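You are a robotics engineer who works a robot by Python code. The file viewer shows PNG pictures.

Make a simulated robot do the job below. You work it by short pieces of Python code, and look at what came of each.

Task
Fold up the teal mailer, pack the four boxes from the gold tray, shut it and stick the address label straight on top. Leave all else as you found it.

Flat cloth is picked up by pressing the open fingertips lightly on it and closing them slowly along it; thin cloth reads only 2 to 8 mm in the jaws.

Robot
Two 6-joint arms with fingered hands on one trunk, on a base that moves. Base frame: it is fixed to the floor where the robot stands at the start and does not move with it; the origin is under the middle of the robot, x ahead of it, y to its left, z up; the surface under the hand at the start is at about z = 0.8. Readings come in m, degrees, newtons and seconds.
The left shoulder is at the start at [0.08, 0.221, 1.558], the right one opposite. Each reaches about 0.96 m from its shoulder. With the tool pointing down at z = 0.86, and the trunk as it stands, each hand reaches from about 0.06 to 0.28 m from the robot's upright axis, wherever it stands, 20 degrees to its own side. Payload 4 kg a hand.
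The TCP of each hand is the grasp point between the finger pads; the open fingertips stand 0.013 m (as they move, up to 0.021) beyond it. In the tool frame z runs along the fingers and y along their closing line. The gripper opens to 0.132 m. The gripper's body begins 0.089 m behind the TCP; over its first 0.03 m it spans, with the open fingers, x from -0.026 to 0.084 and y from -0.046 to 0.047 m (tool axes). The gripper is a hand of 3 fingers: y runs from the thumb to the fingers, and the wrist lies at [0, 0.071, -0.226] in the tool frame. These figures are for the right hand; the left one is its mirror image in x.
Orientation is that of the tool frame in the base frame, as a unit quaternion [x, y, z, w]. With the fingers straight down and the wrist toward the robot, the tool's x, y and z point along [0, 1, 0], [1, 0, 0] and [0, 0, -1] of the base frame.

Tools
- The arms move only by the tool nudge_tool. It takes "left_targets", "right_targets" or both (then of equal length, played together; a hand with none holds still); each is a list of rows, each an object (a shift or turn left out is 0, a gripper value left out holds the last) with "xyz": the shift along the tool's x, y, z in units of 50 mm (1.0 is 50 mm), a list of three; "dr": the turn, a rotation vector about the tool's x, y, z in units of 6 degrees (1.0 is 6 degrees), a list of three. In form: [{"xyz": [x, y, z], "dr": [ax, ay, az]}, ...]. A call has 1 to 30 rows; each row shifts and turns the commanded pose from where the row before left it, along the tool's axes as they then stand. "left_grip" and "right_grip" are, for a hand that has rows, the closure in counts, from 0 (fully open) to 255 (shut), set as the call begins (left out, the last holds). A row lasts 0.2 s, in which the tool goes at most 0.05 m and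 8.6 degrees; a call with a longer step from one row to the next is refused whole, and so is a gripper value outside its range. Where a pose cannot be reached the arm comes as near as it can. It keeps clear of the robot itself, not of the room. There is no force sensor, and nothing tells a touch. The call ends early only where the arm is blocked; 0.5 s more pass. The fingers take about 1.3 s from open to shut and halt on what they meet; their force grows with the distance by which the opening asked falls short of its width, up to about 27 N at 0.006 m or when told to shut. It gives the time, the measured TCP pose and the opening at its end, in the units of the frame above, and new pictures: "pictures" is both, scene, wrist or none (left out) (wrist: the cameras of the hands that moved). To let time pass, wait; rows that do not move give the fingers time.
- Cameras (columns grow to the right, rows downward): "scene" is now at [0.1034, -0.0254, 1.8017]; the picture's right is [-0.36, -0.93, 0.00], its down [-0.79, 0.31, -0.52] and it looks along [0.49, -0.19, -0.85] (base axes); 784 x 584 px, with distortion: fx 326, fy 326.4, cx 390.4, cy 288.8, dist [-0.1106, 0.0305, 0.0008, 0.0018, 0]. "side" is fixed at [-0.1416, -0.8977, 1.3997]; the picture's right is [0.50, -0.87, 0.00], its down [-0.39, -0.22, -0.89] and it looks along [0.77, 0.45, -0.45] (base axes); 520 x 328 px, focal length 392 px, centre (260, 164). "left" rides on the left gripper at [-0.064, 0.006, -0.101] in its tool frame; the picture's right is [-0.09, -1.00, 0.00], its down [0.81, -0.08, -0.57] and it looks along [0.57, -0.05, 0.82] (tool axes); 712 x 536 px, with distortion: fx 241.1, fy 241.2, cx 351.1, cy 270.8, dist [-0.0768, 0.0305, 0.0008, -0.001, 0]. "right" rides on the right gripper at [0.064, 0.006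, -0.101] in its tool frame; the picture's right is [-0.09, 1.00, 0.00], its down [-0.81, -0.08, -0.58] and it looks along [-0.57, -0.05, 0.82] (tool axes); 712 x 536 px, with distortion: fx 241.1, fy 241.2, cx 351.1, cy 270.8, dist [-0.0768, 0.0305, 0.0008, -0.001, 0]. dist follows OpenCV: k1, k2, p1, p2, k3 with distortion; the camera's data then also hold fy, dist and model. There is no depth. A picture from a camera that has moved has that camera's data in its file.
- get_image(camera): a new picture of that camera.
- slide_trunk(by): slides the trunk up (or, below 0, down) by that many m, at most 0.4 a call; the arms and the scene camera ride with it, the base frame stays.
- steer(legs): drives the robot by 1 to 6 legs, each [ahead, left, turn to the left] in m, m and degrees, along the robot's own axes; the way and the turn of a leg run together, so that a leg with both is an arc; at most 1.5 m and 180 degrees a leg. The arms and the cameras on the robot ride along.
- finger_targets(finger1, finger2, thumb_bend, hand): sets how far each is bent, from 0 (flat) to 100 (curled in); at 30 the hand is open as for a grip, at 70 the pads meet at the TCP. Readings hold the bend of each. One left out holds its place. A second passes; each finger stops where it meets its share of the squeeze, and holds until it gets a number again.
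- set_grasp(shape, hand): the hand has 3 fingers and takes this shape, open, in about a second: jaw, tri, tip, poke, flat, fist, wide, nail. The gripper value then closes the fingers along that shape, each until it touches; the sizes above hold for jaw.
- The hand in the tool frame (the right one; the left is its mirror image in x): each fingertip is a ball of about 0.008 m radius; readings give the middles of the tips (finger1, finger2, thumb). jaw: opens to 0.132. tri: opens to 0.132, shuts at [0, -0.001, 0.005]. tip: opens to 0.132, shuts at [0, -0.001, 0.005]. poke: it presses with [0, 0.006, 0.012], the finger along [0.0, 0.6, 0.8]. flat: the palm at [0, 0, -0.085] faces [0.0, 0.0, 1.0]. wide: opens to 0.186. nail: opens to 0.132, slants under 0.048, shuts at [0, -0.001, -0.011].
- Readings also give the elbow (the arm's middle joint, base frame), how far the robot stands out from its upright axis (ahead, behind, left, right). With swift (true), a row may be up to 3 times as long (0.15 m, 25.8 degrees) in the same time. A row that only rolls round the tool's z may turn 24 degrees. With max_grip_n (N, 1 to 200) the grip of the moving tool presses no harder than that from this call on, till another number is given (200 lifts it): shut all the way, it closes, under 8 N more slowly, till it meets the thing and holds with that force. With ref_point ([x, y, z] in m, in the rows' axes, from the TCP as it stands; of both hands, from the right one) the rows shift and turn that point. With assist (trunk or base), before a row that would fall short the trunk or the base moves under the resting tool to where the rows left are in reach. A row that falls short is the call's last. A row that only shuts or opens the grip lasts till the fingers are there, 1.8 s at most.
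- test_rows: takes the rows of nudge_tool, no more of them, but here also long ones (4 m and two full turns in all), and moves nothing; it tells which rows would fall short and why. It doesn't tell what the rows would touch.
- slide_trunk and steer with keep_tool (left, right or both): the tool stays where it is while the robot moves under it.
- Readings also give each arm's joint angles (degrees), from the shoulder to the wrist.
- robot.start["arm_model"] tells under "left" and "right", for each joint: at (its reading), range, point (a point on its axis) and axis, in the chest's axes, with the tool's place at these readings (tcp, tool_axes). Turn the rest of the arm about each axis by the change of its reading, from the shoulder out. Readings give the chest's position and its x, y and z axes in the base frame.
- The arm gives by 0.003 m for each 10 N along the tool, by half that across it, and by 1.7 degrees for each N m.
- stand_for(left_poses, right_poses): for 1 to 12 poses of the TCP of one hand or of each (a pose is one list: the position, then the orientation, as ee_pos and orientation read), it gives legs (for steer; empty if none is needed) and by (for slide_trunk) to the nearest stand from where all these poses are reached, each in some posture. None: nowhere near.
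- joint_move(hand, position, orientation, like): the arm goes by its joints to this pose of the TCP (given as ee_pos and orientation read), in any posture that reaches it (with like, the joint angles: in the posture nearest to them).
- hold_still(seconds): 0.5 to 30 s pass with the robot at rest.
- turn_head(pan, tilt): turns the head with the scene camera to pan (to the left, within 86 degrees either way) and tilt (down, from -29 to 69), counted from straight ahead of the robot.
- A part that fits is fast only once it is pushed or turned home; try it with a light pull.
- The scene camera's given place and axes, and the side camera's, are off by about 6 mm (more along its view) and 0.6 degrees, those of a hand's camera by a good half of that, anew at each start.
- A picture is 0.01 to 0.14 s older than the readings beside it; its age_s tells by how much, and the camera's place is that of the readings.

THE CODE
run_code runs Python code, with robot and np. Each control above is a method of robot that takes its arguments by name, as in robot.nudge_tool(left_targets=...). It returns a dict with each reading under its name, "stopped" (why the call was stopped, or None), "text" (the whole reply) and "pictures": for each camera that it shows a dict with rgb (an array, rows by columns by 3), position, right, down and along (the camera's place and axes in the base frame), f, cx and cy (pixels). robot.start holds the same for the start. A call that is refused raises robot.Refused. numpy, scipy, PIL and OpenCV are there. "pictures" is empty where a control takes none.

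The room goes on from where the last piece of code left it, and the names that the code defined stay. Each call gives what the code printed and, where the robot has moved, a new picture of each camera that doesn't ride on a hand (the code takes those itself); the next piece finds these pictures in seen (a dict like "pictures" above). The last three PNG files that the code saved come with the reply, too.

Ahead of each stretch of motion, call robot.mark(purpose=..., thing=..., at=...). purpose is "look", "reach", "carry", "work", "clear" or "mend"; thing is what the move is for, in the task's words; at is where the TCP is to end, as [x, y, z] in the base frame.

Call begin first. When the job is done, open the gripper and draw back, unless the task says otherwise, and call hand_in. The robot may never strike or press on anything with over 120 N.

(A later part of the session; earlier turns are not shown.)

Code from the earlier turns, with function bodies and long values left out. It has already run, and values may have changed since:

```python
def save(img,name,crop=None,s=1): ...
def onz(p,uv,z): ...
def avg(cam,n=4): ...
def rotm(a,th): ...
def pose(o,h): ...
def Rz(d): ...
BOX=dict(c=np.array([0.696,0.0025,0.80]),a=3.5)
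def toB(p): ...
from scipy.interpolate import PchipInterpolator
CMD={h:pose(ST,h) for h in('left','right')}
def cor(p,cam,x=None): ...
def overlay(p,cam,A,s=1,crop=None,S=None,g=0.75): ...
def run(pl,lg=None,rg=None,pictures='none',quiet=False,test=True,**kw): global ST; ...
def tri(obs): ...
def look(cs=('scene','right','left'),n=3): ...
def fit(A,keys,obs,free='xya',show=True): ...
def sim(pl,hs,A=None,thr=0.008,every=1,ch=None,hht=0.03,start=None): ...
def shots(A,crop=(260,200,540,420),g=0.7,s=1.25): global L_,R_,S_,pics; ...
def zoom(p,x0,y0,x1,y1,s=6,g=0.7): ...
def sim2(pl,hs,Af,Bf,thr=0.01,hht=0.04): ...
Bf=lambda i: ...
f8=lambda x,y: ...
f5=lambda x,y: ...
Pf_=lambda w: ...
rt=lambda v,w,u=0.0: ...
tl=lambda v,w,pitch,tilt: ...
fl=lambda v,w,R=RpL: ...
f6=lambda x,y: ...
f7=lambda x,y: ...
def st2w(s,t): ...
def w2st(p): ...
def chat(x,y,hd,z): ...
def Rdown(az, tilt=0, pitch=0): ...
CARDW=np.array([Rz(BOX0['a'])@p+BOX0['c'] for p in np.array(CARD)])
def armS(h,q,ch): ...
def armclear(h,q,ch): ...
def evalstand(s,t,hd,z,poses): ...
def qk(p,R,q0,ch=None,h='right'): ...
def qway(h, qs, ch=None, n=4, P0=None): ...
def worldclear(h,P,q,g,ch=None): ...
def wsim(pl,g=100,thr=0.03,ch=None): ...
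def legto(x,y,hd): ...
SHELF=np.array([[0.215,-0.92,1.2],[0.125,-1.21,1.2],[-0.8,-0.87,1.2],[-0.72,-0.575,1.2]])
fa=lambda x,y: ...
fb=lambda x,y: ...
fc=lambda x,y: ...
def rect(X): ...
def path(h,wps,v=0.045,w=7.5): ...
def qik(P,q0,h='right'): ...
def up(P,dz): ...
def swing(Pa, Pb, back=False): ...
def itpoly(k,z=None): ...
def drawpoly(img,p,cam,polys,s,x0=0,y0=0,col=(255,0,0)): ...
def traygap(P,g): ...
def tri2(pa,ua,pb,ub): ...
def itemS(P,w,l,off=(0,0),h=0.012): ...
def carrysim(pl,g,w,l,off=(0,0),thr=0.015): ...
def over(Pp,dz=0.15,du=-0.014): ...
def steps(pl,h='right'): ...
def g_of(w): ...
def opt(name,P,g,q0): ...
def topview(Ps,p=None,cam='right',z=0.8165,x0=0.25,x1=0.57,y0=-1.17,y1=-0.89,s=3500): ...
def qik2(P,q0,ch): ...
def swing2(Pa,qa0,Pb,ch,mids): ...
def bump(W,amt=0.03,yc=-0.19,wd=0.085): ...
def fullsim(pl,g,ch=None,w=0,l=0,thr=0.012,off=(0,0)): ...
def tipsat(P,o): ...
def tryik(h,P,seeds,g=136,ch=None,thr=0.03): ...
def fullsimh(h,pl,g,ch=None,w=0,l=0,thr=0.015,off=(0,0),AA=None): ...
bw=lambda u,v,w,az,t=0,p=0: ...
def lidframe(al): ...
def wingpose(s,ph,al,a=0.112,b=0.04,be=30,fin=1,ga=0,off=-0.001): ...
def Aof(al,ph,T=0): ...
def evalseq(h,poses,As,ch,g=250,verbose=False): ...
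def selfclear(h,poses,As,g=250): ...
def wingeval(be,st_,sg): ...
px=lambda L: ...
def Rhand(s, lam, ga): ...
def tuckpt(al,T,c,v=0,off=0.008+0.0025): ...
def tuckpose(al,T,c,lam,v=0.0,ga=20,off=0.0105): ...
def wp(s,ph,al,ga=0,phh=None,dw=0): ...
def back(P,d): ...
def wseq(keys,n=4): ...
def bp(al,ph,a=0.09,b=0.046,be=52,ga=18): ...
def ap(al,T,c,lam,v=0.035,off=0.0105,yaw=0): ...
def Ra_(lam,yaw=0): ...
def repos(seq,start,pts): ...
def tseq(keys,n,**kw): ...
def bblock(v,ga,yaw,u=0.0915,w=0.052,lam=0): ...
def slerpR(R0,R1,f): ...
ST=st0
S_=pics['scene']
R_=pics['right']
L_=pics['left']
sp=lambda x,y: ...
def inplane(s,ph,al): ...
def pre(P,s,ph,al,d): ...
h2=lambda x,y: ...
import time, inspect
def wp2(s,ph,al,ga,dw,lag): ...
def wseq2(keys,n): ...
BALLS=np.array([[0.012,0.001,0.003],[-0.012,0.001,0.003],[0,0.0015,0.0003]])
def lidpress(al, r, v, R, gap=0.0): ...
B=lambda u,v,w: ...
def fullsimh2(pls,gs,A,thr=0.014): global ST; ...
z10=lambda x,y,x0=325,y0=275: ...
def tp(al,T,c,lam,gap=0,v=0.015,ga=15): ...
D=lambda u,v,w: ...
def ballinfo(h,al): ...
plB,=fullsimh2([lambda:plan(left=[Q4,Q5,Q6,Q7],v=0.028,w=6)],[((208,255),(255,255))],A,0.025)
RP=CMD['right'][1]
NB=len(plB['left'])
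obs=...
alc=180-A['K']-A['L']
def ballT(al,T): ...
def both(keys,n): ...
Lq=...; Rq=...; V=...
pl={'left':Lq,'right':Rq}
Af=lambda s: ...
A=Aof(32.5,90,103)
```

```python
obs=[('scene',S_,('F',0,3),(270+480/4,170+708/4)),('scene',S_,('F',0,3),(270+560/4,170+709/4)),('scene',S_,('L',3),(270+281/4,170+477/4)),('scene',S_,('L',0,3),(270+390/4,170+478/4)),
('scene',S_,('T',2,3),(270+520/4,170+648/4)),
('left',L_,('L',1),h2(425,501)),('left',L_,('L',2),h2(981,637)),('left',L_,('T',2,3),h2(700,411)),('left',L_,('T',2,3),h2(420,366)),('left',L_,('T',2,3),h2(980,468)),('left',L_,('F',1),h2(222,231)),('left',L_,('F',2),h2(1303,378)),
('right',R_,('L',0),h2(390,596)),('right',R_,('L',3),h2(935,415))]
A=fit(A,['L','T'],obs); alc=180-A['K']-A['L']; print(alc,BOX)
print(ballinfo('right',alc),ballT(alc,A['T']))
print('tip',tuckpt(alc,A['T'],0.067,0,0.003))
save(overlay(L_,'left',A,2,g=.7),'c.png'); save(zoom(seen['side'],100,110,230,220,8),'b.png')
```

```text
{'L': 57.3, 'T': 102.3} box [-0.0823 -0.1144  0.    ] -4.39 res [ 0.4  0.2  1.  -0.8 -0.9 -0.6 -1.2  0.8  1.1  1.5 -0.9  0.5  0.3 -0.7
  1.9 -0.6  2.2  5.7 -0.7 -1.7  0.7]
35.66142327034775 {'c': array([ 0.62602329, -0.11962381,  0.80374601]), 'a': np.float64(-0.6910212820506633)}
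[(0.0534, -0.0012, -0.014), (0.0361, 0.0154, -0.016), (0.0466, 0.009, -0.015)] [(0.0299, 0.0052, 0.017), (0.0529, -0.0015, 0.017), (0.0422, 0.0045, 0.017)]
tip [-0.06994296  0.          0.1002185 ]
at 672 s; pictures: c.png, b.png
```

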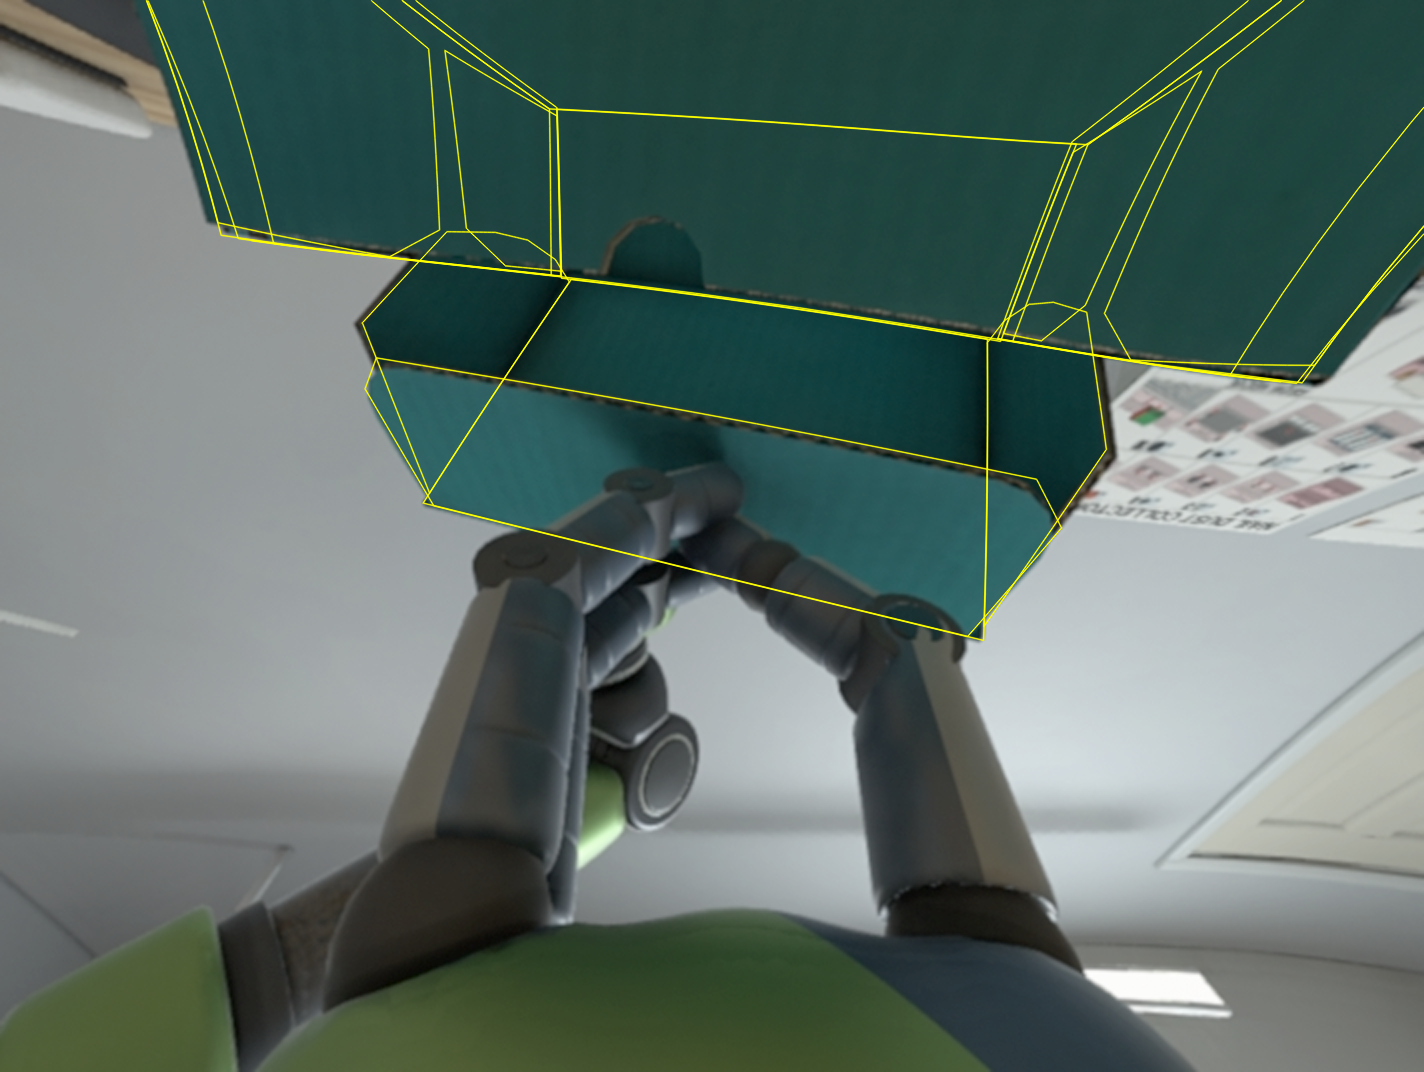

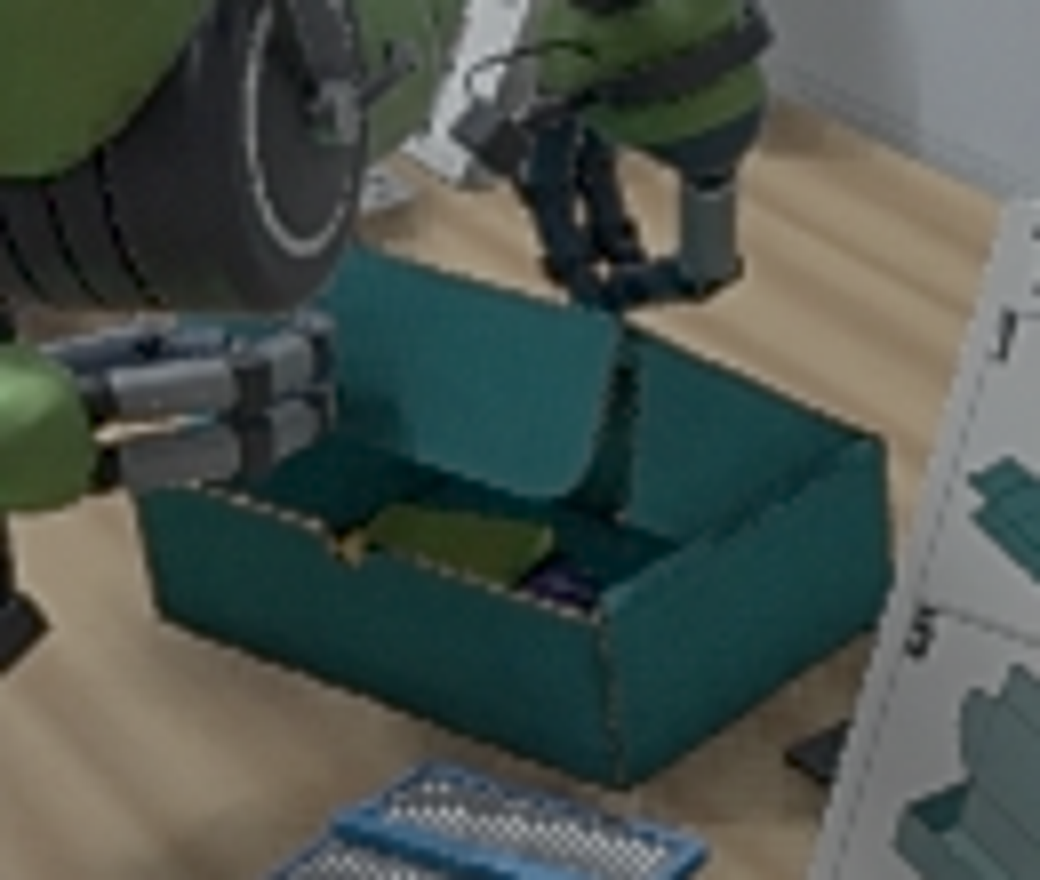

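```python
def both(keys,n):
    K=np.array(keys,float); t=np.linspace(0,len(K)-1,n*(len(K)-1)+1)[1:]
    V=PchipInterpolator(np.arange(len(K)),K)(t)
    Lq=[tp(al,T,c,lam,gap,v=0.017) for al,T,c,lam,gap,r,gr,dl in V]
    Rq=[lidpress(al,r,-0.014,Rz(BOX['a'])@rotm((0,1,0),np.radians(-dl))@Rz(-BOX['a'])@RP,gr) for al,T,c,lam,gap,r,gr,dl in V]
    return V,Lq,Rq
V,Lq,Rq=both([(35.7,102.3,0.053,83,-0.0015,0.0545,-0.003,0),(30,102,0.049,83,-0.0015,0.0545,-0.003,3),(25,101.5,0.044,83,-0.0015,0.0545,-0.003,6),(20,100,0.036,83,-0.0015,0.0545,-0.003,9)],3)
pl={'left':Lq,'right':Rq}
print([toB(x[0]).round(4).tolist() for x in [CMD['left']]+Lq[:2]+Lq[-1:]],[toB(x[0]).round(4).tolist() for x in [CMD['right']]+Rq[:2]+Rq[-1:]], Rq[-1][1][:,2],RP[:,2])
Af=lambda s:Aof(V[int(round(s*len(V)))-1][0],90,V[int(round(s*len(V)))-1][1])
sim(pl,{'left':('jaw',255,255),'right':('jaw',255,255)},Af,thr=0.015,hht=0.04,every=3)
```

```text
[[-0.0711, 0.0185, 0.1282], [-0.0725, 0.0187, 0.1239], [-0.0733, 0.0187, 0.1202], [-0.0764, 0.0187, 0.103]] [[0.0521, -0.0165, 0.116], [0.0512, -0.0169, 0.1146], [0.0499, -0.0169, 0.1134], [0.0429, -0.0169, 0.1053]] [ 0.30272865  0.36029747 -0.88234976] [ 0.16103572  0.36200645 -0.91816057]
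left rows 9 min margin 34 max err 0.0001 max joint step 2 end q [-58. -17.   0.  83. -87. -81.  21.]
right rows 9 min margin 15 max err 0.0001 max joint step 1 end q [-28.  11.   0.  87. -24. -93. -57.]
2  L{T: (0, th2)} R{L: (1, f12)}
5  L{T: (-1, th2)} R{L: (1, f12)}
8  L{F: (11, f12), L: (8, f22), T: (-1, th2)} R{L: (1, f12)}
at 672 s; pictures: none, as the robot has not moved
```

```python
robot.mark(purpose='work',thing='teal mailer lid',at=[float(x) for x in Rq[-1][0]])
run(pl)
A=Aof(20,90,100); shots(A,crop=(270,170,500,390)); save(zoom(look(('side',))['side'],100,110,230,220,8),'c.png')
```

```text
left box [-0.0768  0.0202  0.1024] err mm [-0.3  1.5 -0.6] deg 0.5 w 0.0 bend [73.0, 73.0, 73.0]
right box [ 0.0449 -0.0163  0.1073] err mm [2.  0.6 1.9] deg 0.3 w 0.0 bend [73.0, 73.0, 73.0]
at 674 s; pictures: scene, side, a.png, b.png, c.png
```

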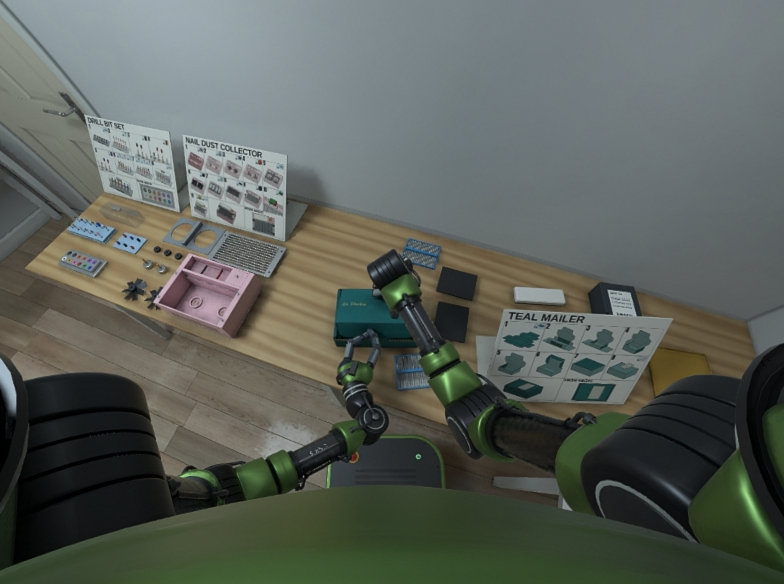

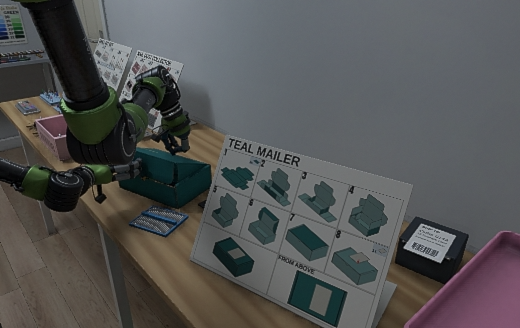

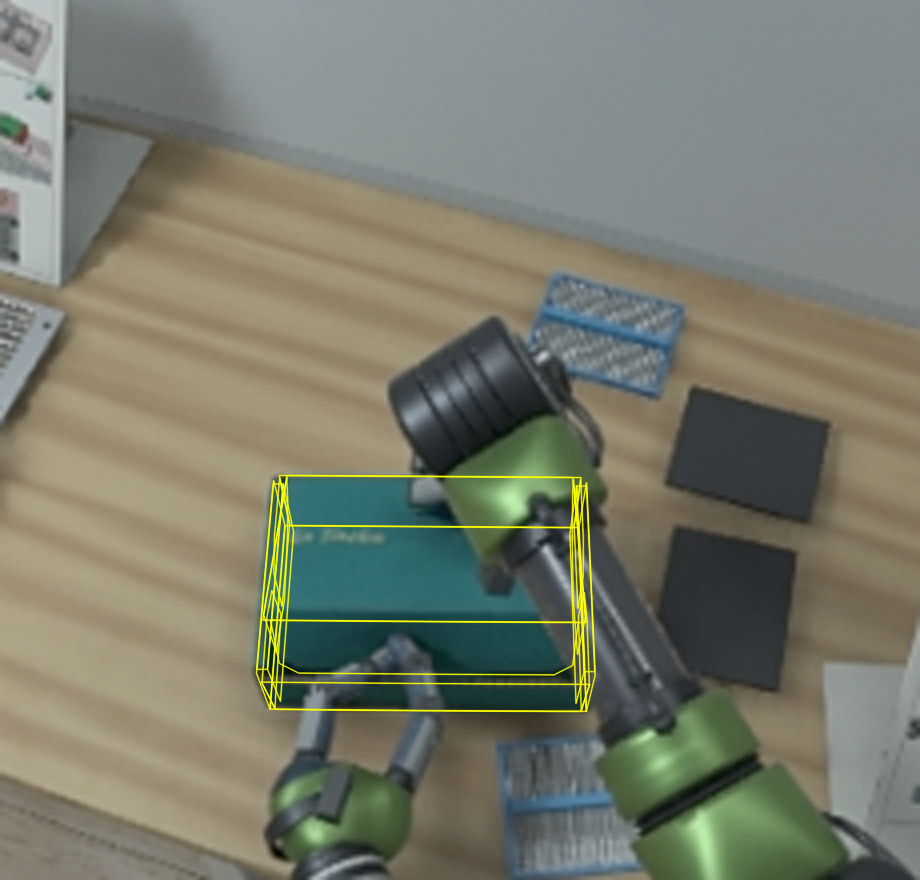

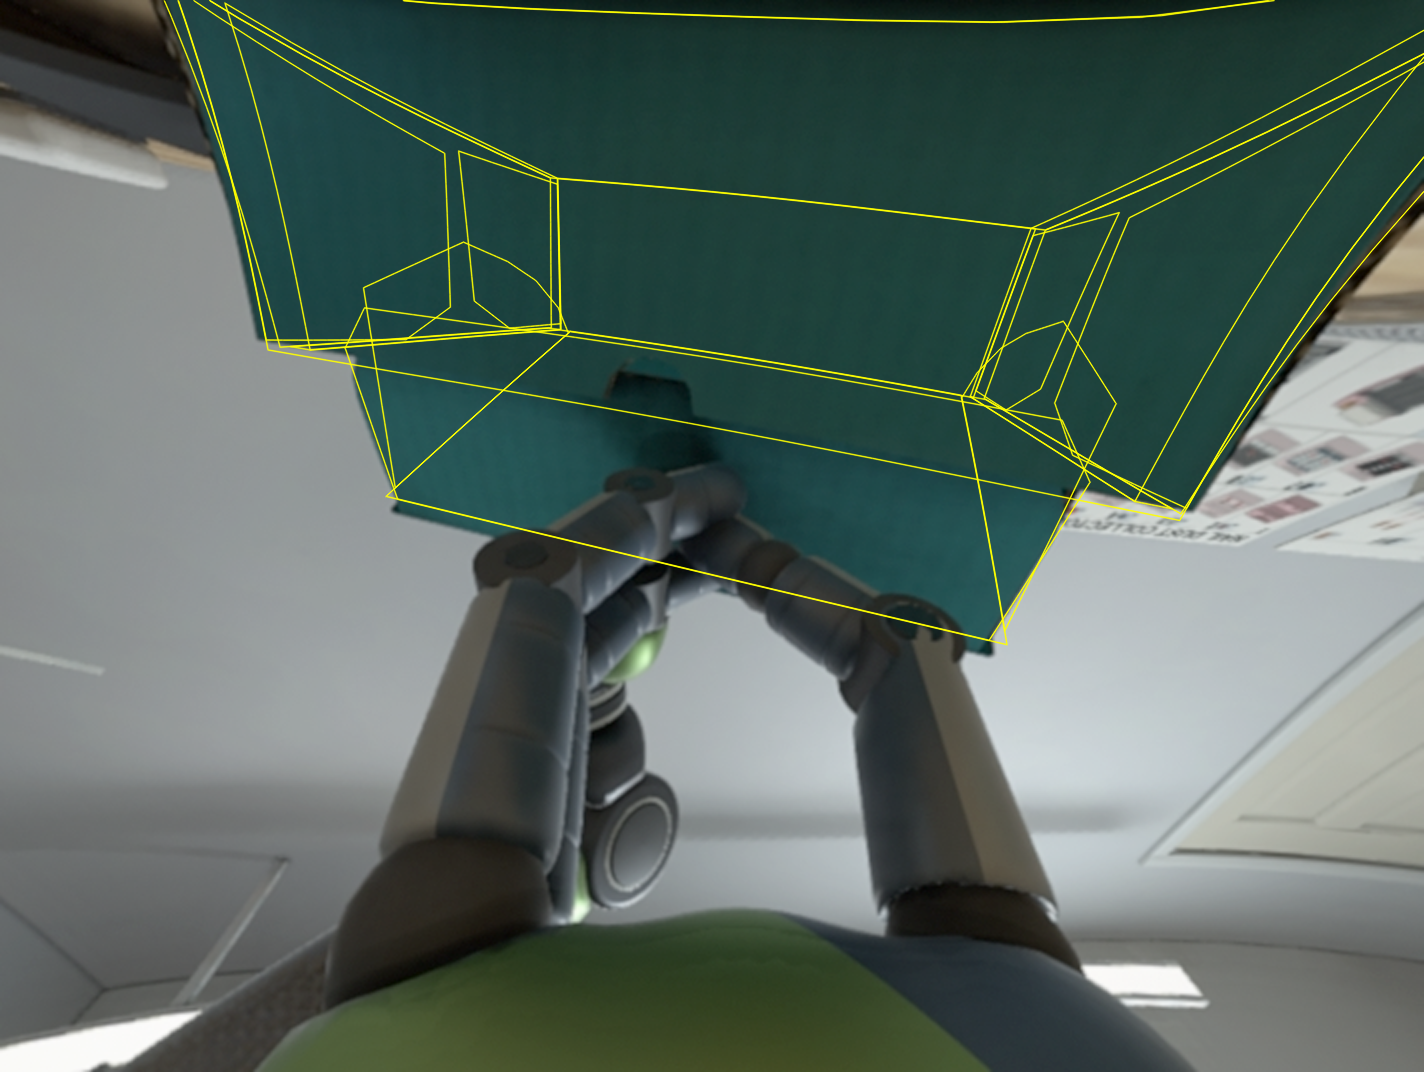

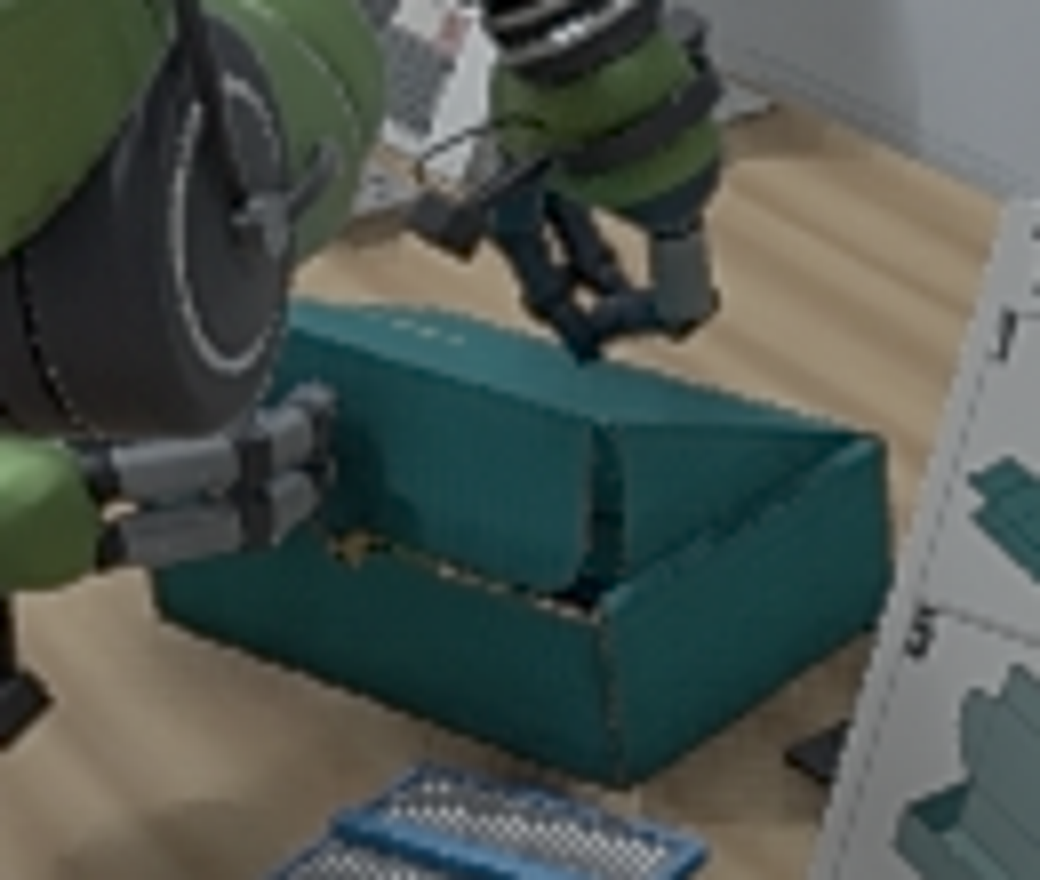

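```python
als=[20,17,14,11,8,5.5,3,1,0]
Rq=[lidpress(al,0.0555,-0.014,Rz(BOX['a'])@rotm((0,1,0),np.radians(-(9+4*(i+1)/9)))@Rz(-BOX['a'])@RP,-0.0052) for i,al in enumerate(als)]
P0=CMD['left']
dl=[(-0.001,0,0),(-0.003,0,0),(-0.006,0,0.001),(-0.012,0.001,0.003),(-0.020,0.003,0.006),(-0.028,0.006,0.010),(-0.035,0.009,0.014),(-0.040,0.012,0.017),(-0.042,0.013,0.018)]
Lq=[(P0[0]+D(*d),P0[1]) for d in dl]
pl={'left':Lq,'right':Rq}
print([toB(x[0]).round(4).tolist() for x in [CMD['right']]+Rq[:2]+Rq[-1:]])
Af=lambda s:Aof(als[int(round(s*9))-1],90,96)
sim(pl,{'left':('jaw',255,255),'right':('jaw',255,255)},Af,thr=0.012,hht=0.04,every=3)
robot.mark(purpose='work',thing='teal mailer lid',at=[float(x) for x in Rq[-1][0]])
run(pl)
A=Aof(0,90,86); shots(A,crop=(270,170,500,390)); save(zoom(look(('side',))['side'],100,110,230,220,8),'c.png')
```

```text
[[0.0429, -0.0169, 0.1053], [0.0412, -0.0169, 0.1037], [0.0399, -0.0169, 0.1011], [0.0355, -0.0169, 0.0857]]
left rows 9 min margin 27 max err 0.0002 max joint step 2 end q [-65. -23.   0.  90. -84. -88.  20.]
right rows 9 min margin 23 max err 0.0001 max joint step 2 end q [-29.   9.   0.  86. -26. -87. -53.]
2  L{F: (12, f12), L: (6, th2), T: (3, th2)} R{L: (-1, f12)}
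5  R{L: (-2, th2)}
8  R{L: (-2, th2)}
left box [-0.1181  0.0321  0.1217] err mm [0.3 0.4 0.7] deg 0.4 w 0.0 bend [73.0, 73.0, 73.0]
right box [ 0.0348 -0.0155  0.0884] err mm [-0.7  1.4  2.6] deg 0.3 w 0.0 bend [73.0, 73.0, 73.0]
at 677 s; pictures: scene, side, a.png, b.png, c.png
```

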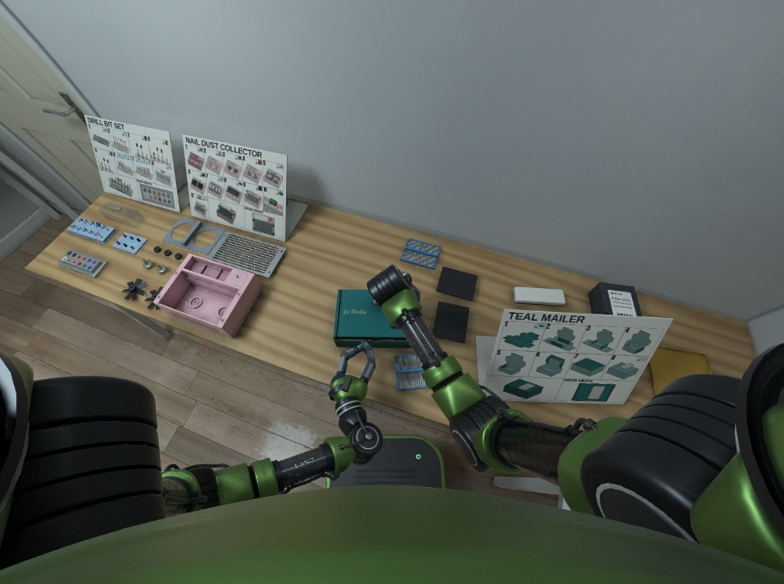

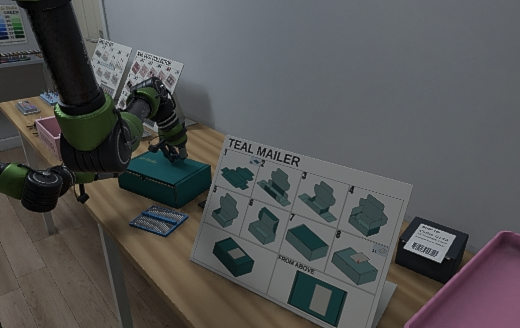

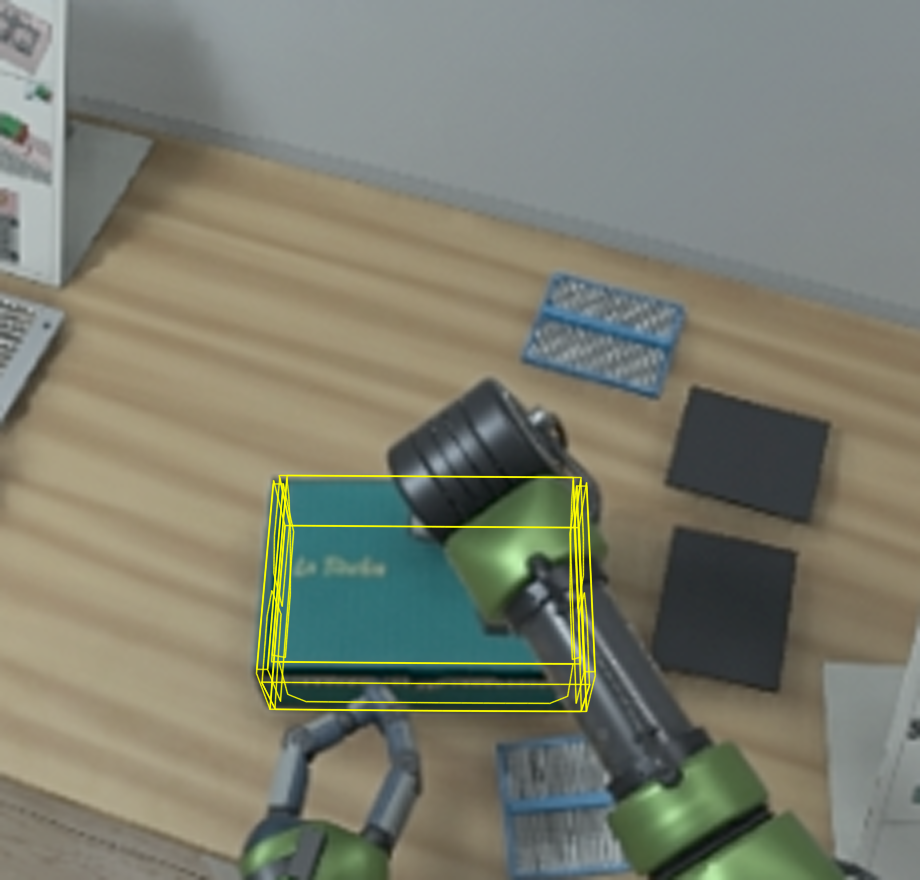

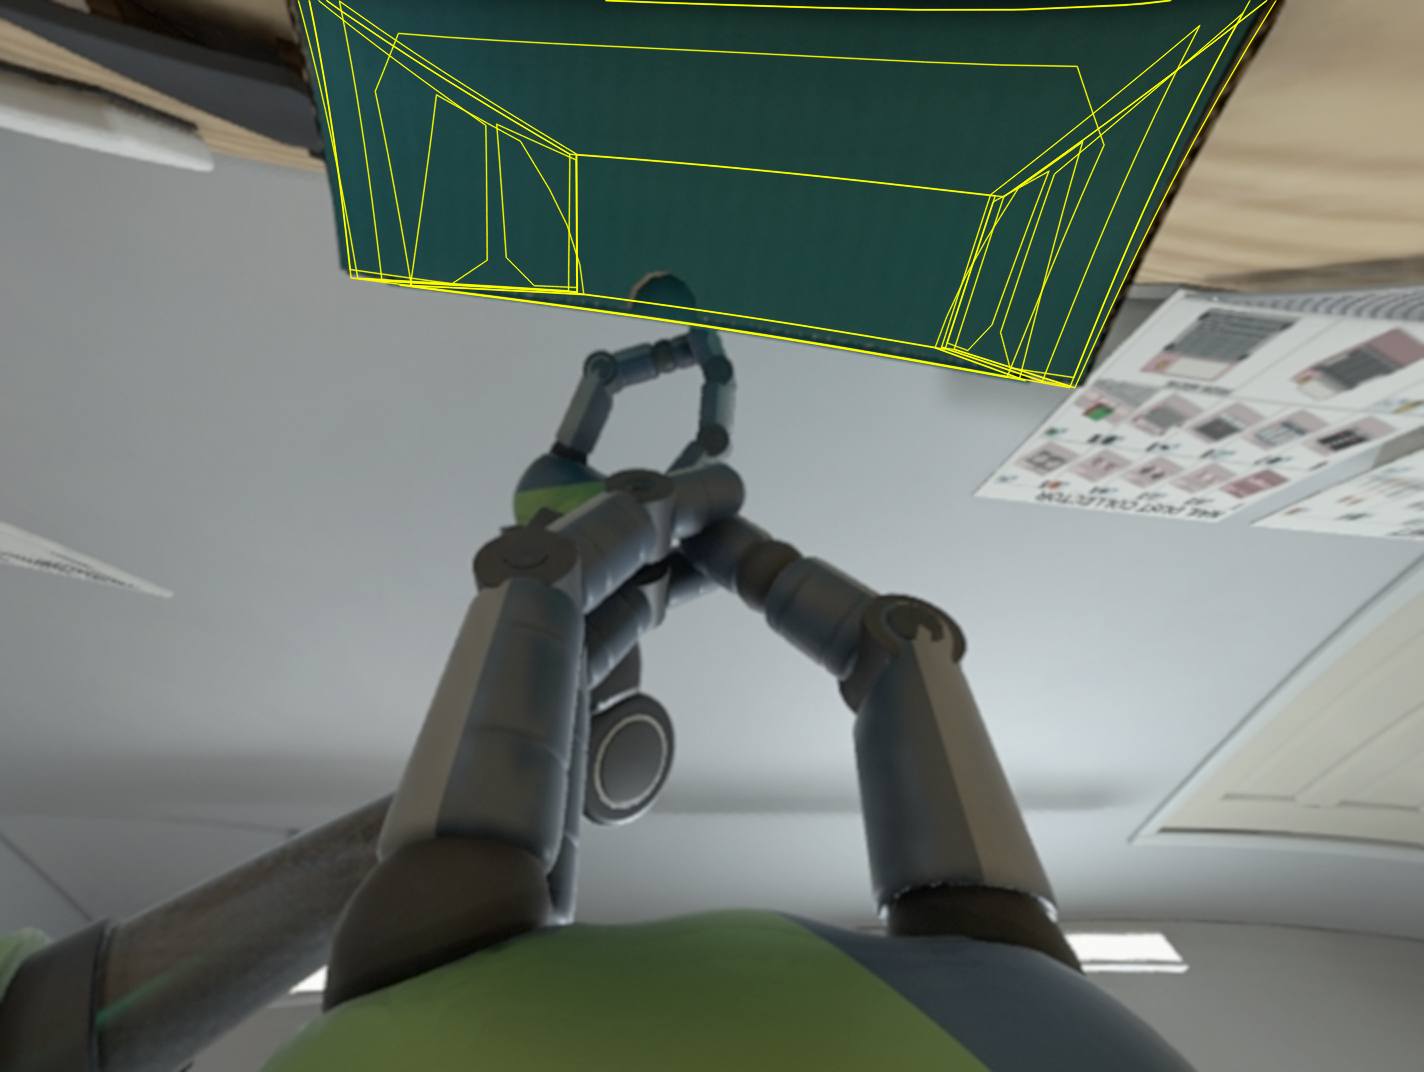

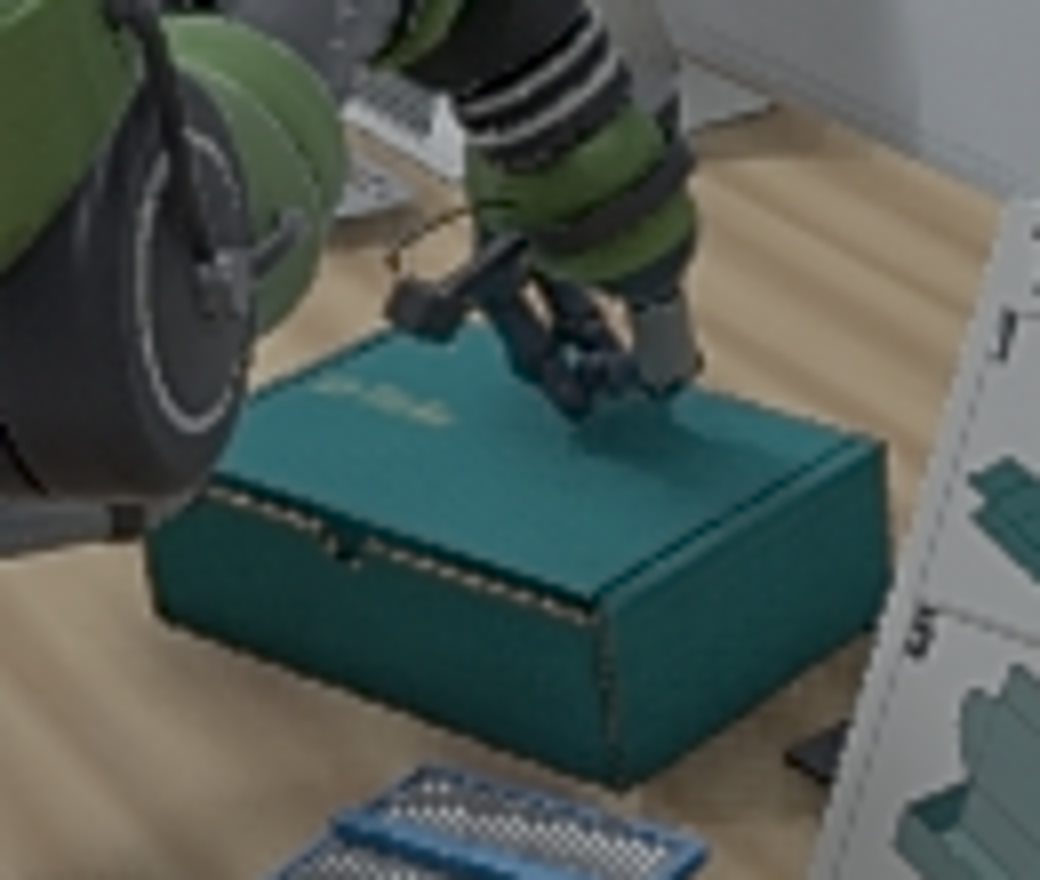

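```python
P0=CMD['right']
robot.mark(purpose='work',thing='teal mailer lid',at=[float(x) for x in P0[0]+[0,0,-0.003]])
run({'right':[(P0[0]+[0,0,d],P0[1]) for d in(-0.002,-0.003,-0.003)]})
s1=look(('side','left'))
robot.mark(purpose='clear',thing='teal mailer lid',at=[float(x) for x in P0[0]+[0,0,0.04]])
run({'right':[(P0[0]+[0,0,d],P0[1]) for d in(0.002,0.010,0.022,0.034,0.04)]})
s2=look(('side','left','scene'))
save(np.hstack([zoom(s1['side'],100,130,230,220,6),zoom(s2['side'],100,130,230,220,6)]),'a.png')
save(np.vstack([zoom(s1['left'],130,90,600,230,3),zoom(s2['left'],130,90,600,230,3)]),'b.png')
save(np.hstack([zoom(s2['side'],385,200,480,295,8),zoom(s2['scene'],570,260,665,355,8)]),'c.png')
```

```text
right box [ 0.0361 -0.0156  0.0866] err mm [0.6 1.3 3.8] deg 0.3 w 0.0 bend [73.0, 73.0, 73.0]
right box [ 0.0369 -0.017   0.1252] err mm [ 1.4 -0.1 -0.6] deg 0.3 w 0.0 bend [73.0, 73.0, 73.0]
at 679 s; pictures: scene, side, a.png, b.png, c.png
```

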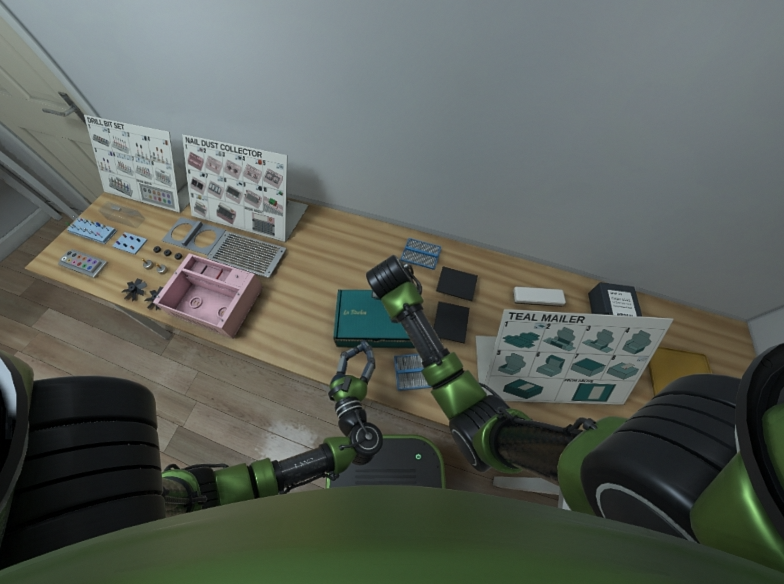

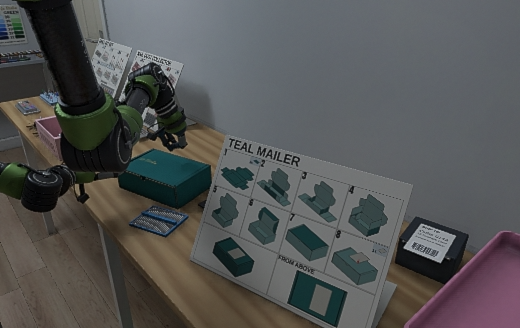

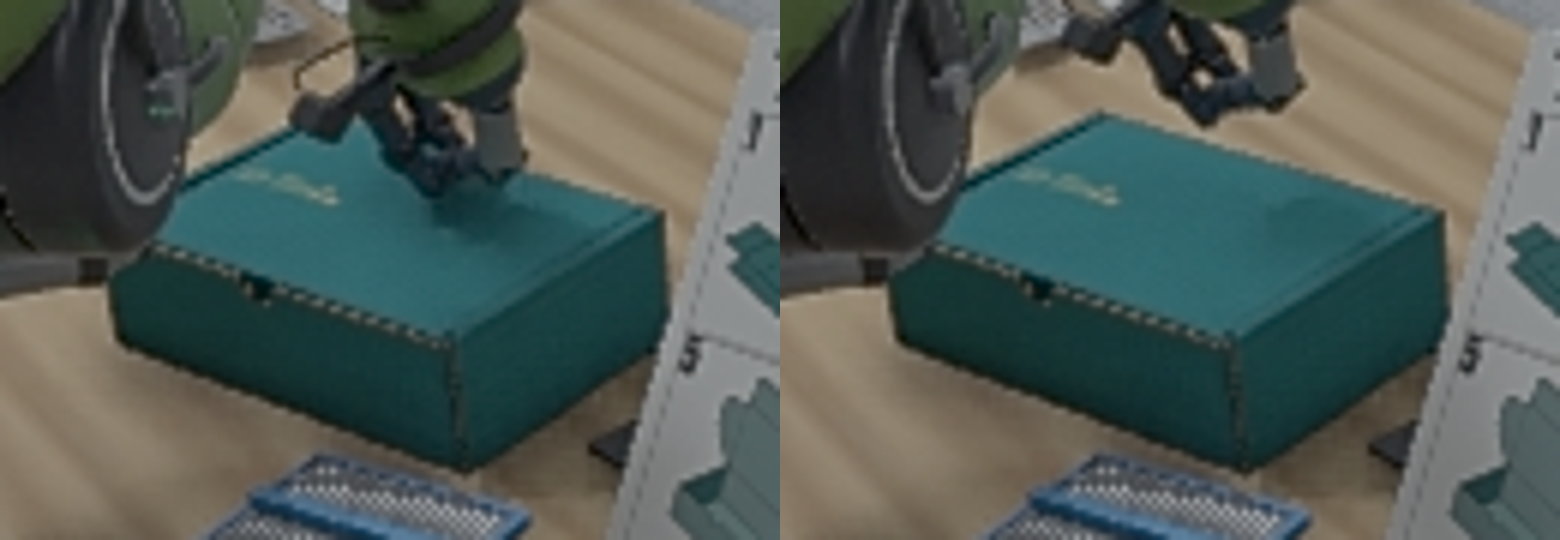

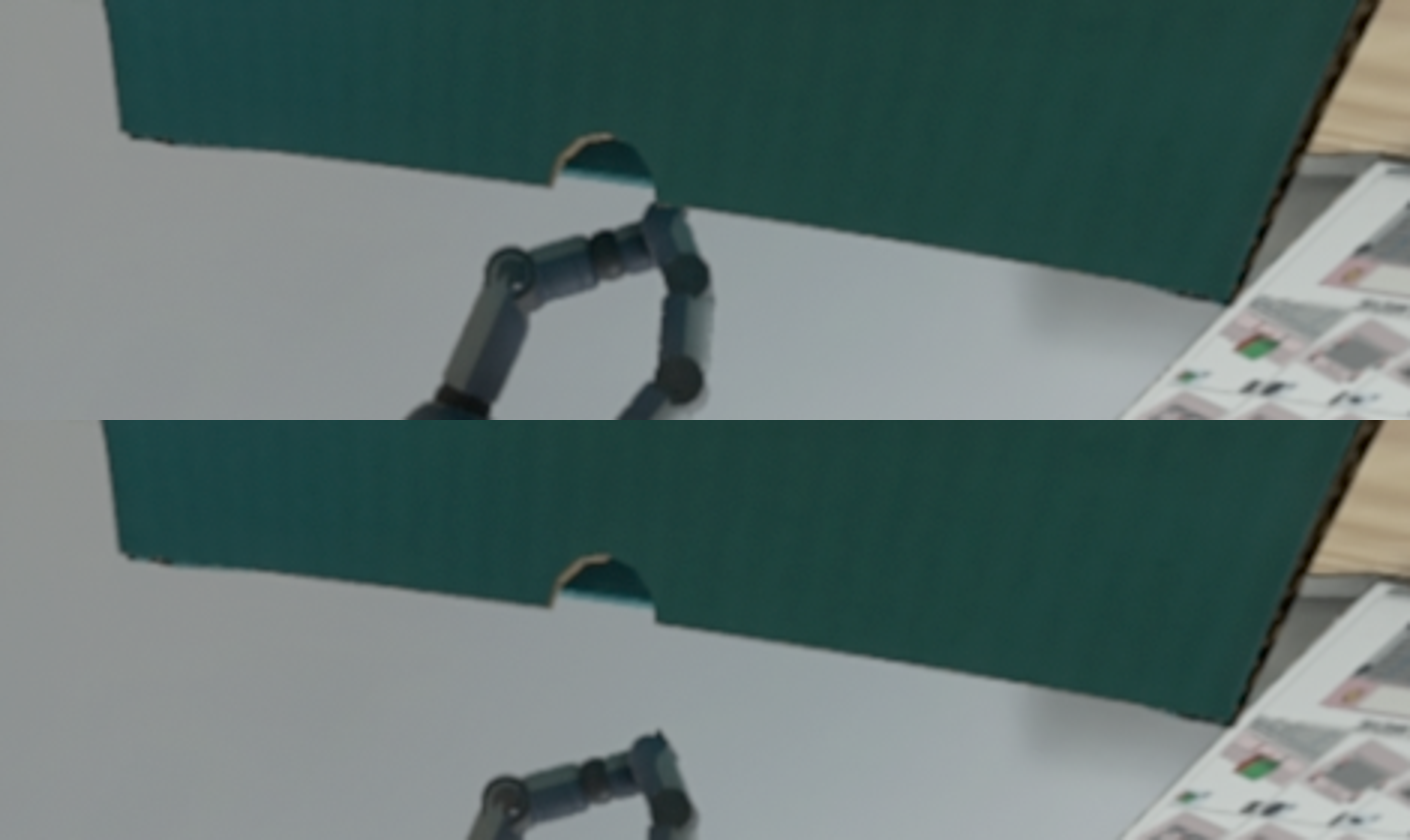

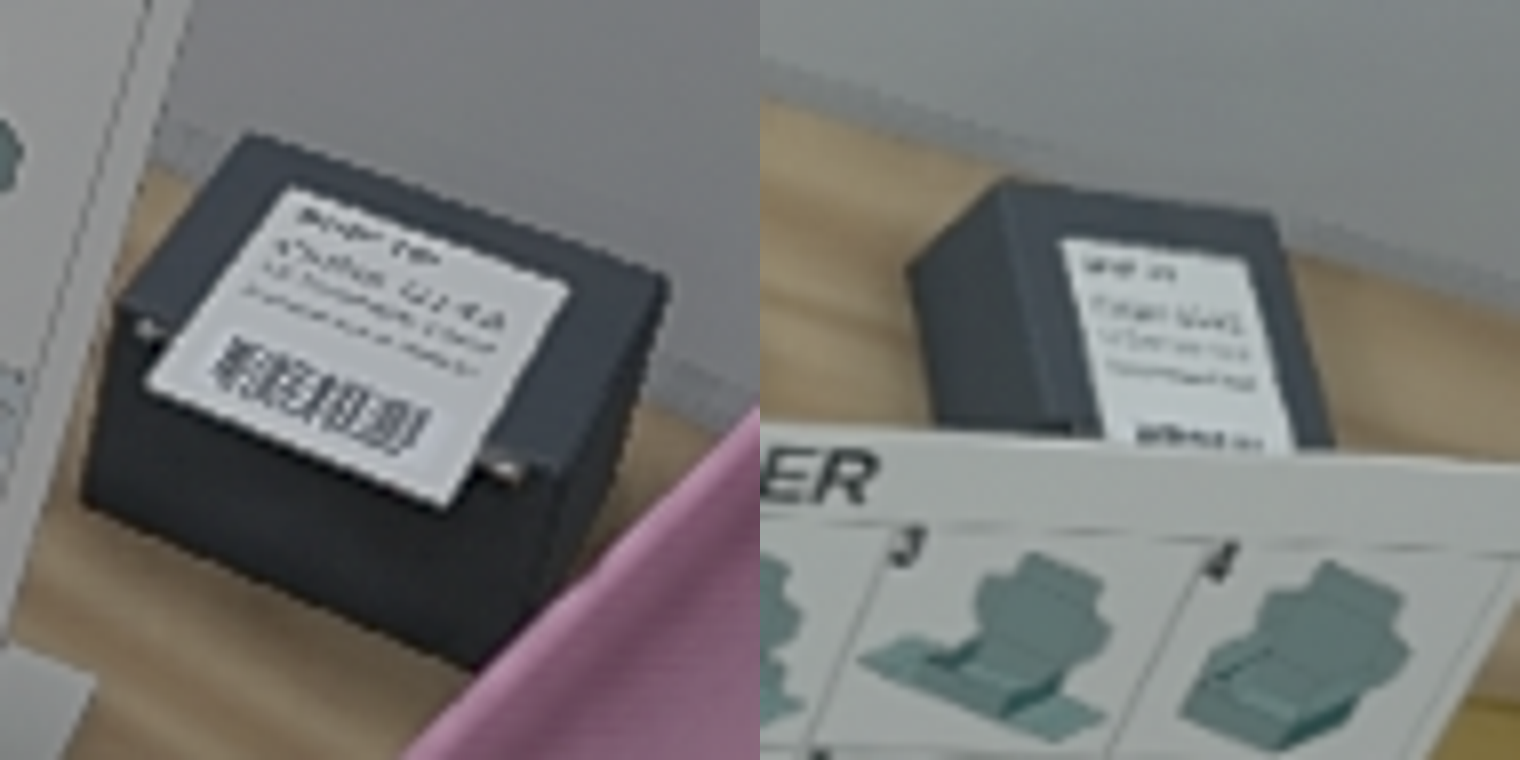

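```python
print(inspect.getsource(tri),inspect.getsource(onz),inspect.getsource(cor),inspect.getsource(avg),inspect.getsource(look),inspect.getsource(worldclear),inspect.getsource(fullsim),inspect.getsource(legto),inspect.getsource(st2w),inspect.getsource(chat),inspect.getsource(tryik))
z8=lambda x,y,x0,y0,s=8:(x0+(x+0.5)/s-0.5,y0+(y+0.5)/s-0.5)
sd=cor(s2['side'],'side'); sc=cor(s2['scene'],'scene')
print('CARDW',np.round(CARDW,3) if not isinstance(CARDW,(list,dict)) else CARDW,'SHELF',SHELF)
for nm,p in dict(RL=(288,187),RR=(572,289),FR=(447,510),FL=(146,385),dRL=(250,132),dRR=(670,277),dFR=(552,473),dFL=(116,300)).items(): print(nm,onz(sd,[z8(*p,385,200)],0.878).round(4))
for nm,p in dict(bFL=(82,497),bFR=(478,672),cardfoot=(97,683)).items(): print(nm,onz(sd,[z8(*p,385,200)],0.8017).round(4))
for nm,p in dict(RL=(299,239),RR=(487,258),dRL=(245,180),dRR=(512,215)).items(): print(nm,onz(sc,[z8(*p,570,260)],0.878).round(4))
print(onz(sc,[z8(146,268,570,260)],0.8017))
```

```text
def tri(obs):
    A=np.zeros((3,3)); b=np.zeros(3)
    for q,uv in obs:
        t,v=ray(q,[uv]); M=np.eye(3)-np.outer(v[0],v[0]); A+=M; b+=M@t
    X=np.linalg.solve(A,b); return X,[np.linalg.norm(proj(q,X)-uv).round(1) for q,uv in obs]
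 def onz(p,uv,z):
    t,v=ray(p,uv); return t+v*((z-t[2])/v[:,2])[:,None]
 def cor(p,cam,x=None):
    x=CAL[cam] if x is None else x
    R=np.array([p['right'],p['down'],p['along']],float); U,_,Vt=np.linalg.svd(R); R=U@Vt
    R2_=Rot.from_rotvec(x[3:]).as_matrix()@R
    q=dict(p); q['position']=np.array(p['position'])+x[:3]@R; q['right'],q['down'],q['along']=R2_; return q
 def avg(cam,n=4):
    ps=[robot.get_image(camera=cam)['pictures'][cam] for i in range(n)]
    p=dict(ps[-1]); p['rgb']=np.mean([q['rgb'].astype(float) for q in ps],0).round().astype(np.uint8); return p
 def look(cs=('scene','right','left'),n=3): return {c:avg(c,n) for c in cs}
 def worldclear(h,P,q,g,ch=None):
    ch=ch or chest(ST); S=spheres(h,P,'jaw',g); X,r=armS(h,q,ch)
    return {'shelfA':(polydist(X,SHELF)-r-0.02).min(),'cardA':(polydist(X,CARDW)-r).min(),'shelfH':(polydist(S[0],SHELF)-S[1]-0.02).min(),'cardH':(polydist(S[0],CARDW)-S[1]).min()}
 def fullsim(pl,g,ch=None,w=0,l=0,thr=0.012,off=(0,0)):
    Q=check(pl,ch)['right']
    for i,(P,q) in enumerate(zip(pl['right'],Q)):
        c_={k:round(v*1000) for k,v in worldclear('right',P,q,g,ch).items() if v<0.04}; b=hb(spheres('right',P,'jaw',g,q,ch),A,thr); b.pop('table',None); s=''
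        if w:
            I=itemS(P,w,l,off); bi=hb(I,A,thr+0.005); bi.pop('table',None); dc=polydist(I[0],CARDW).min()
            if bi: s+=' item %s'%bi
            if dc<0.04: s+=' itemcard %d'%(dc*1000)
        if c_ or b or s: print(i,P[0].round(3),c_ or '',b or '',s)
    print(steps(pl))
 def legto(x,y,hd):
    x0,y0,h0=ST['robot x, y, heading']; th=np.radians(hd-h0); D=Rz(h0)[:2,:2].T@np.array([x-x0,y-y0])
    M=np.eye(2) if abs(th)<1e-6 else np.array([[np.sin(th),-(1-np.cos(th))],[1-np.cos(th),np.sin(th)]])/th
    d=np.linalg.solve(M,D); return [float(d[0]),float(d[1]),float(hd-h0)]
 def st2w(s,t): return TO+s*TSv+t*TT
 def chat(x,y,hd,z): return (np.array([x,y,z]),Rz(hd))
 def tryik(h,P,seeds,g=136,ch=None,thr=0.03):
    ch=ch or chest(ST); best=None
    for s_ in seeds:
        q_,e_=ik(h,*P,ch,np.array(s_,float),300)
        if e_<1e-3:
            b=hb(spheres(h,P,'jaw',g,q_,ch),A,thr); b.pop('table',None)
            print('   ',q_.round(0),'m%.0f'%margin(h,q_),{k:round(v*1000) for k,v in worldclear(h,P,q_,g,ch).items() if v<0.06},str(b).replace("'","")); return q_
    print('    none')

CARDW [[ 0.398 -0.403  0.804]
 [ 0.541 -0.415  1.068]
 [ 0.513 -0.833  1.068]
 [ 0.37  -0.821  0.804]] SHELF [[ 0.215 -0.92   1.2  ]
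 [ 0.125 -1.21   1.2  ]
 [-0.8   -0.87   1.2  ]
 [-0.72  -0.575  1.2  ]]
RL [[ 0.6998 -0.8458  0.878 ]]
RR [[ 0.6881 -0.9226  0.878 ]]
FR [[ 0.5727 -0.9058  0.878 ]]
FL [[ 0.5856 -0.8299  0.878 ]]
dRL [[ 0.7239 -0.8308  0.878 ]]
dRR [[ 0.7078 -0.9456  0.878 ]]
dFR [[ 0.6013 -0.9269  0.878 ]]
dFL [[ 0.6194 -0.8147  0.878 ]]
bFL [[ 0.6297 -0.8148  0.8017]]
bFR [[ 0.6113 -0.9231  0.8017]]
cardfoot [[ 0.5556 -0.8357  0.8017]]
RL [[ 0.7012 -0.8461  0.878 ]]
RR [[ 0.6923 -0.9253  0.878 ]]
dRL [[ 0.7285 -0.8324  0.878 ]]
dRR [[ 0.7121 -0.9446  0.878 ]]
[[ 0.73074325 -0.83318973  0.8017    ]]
at 679 s; pictures: none, as the robot has not moved
```

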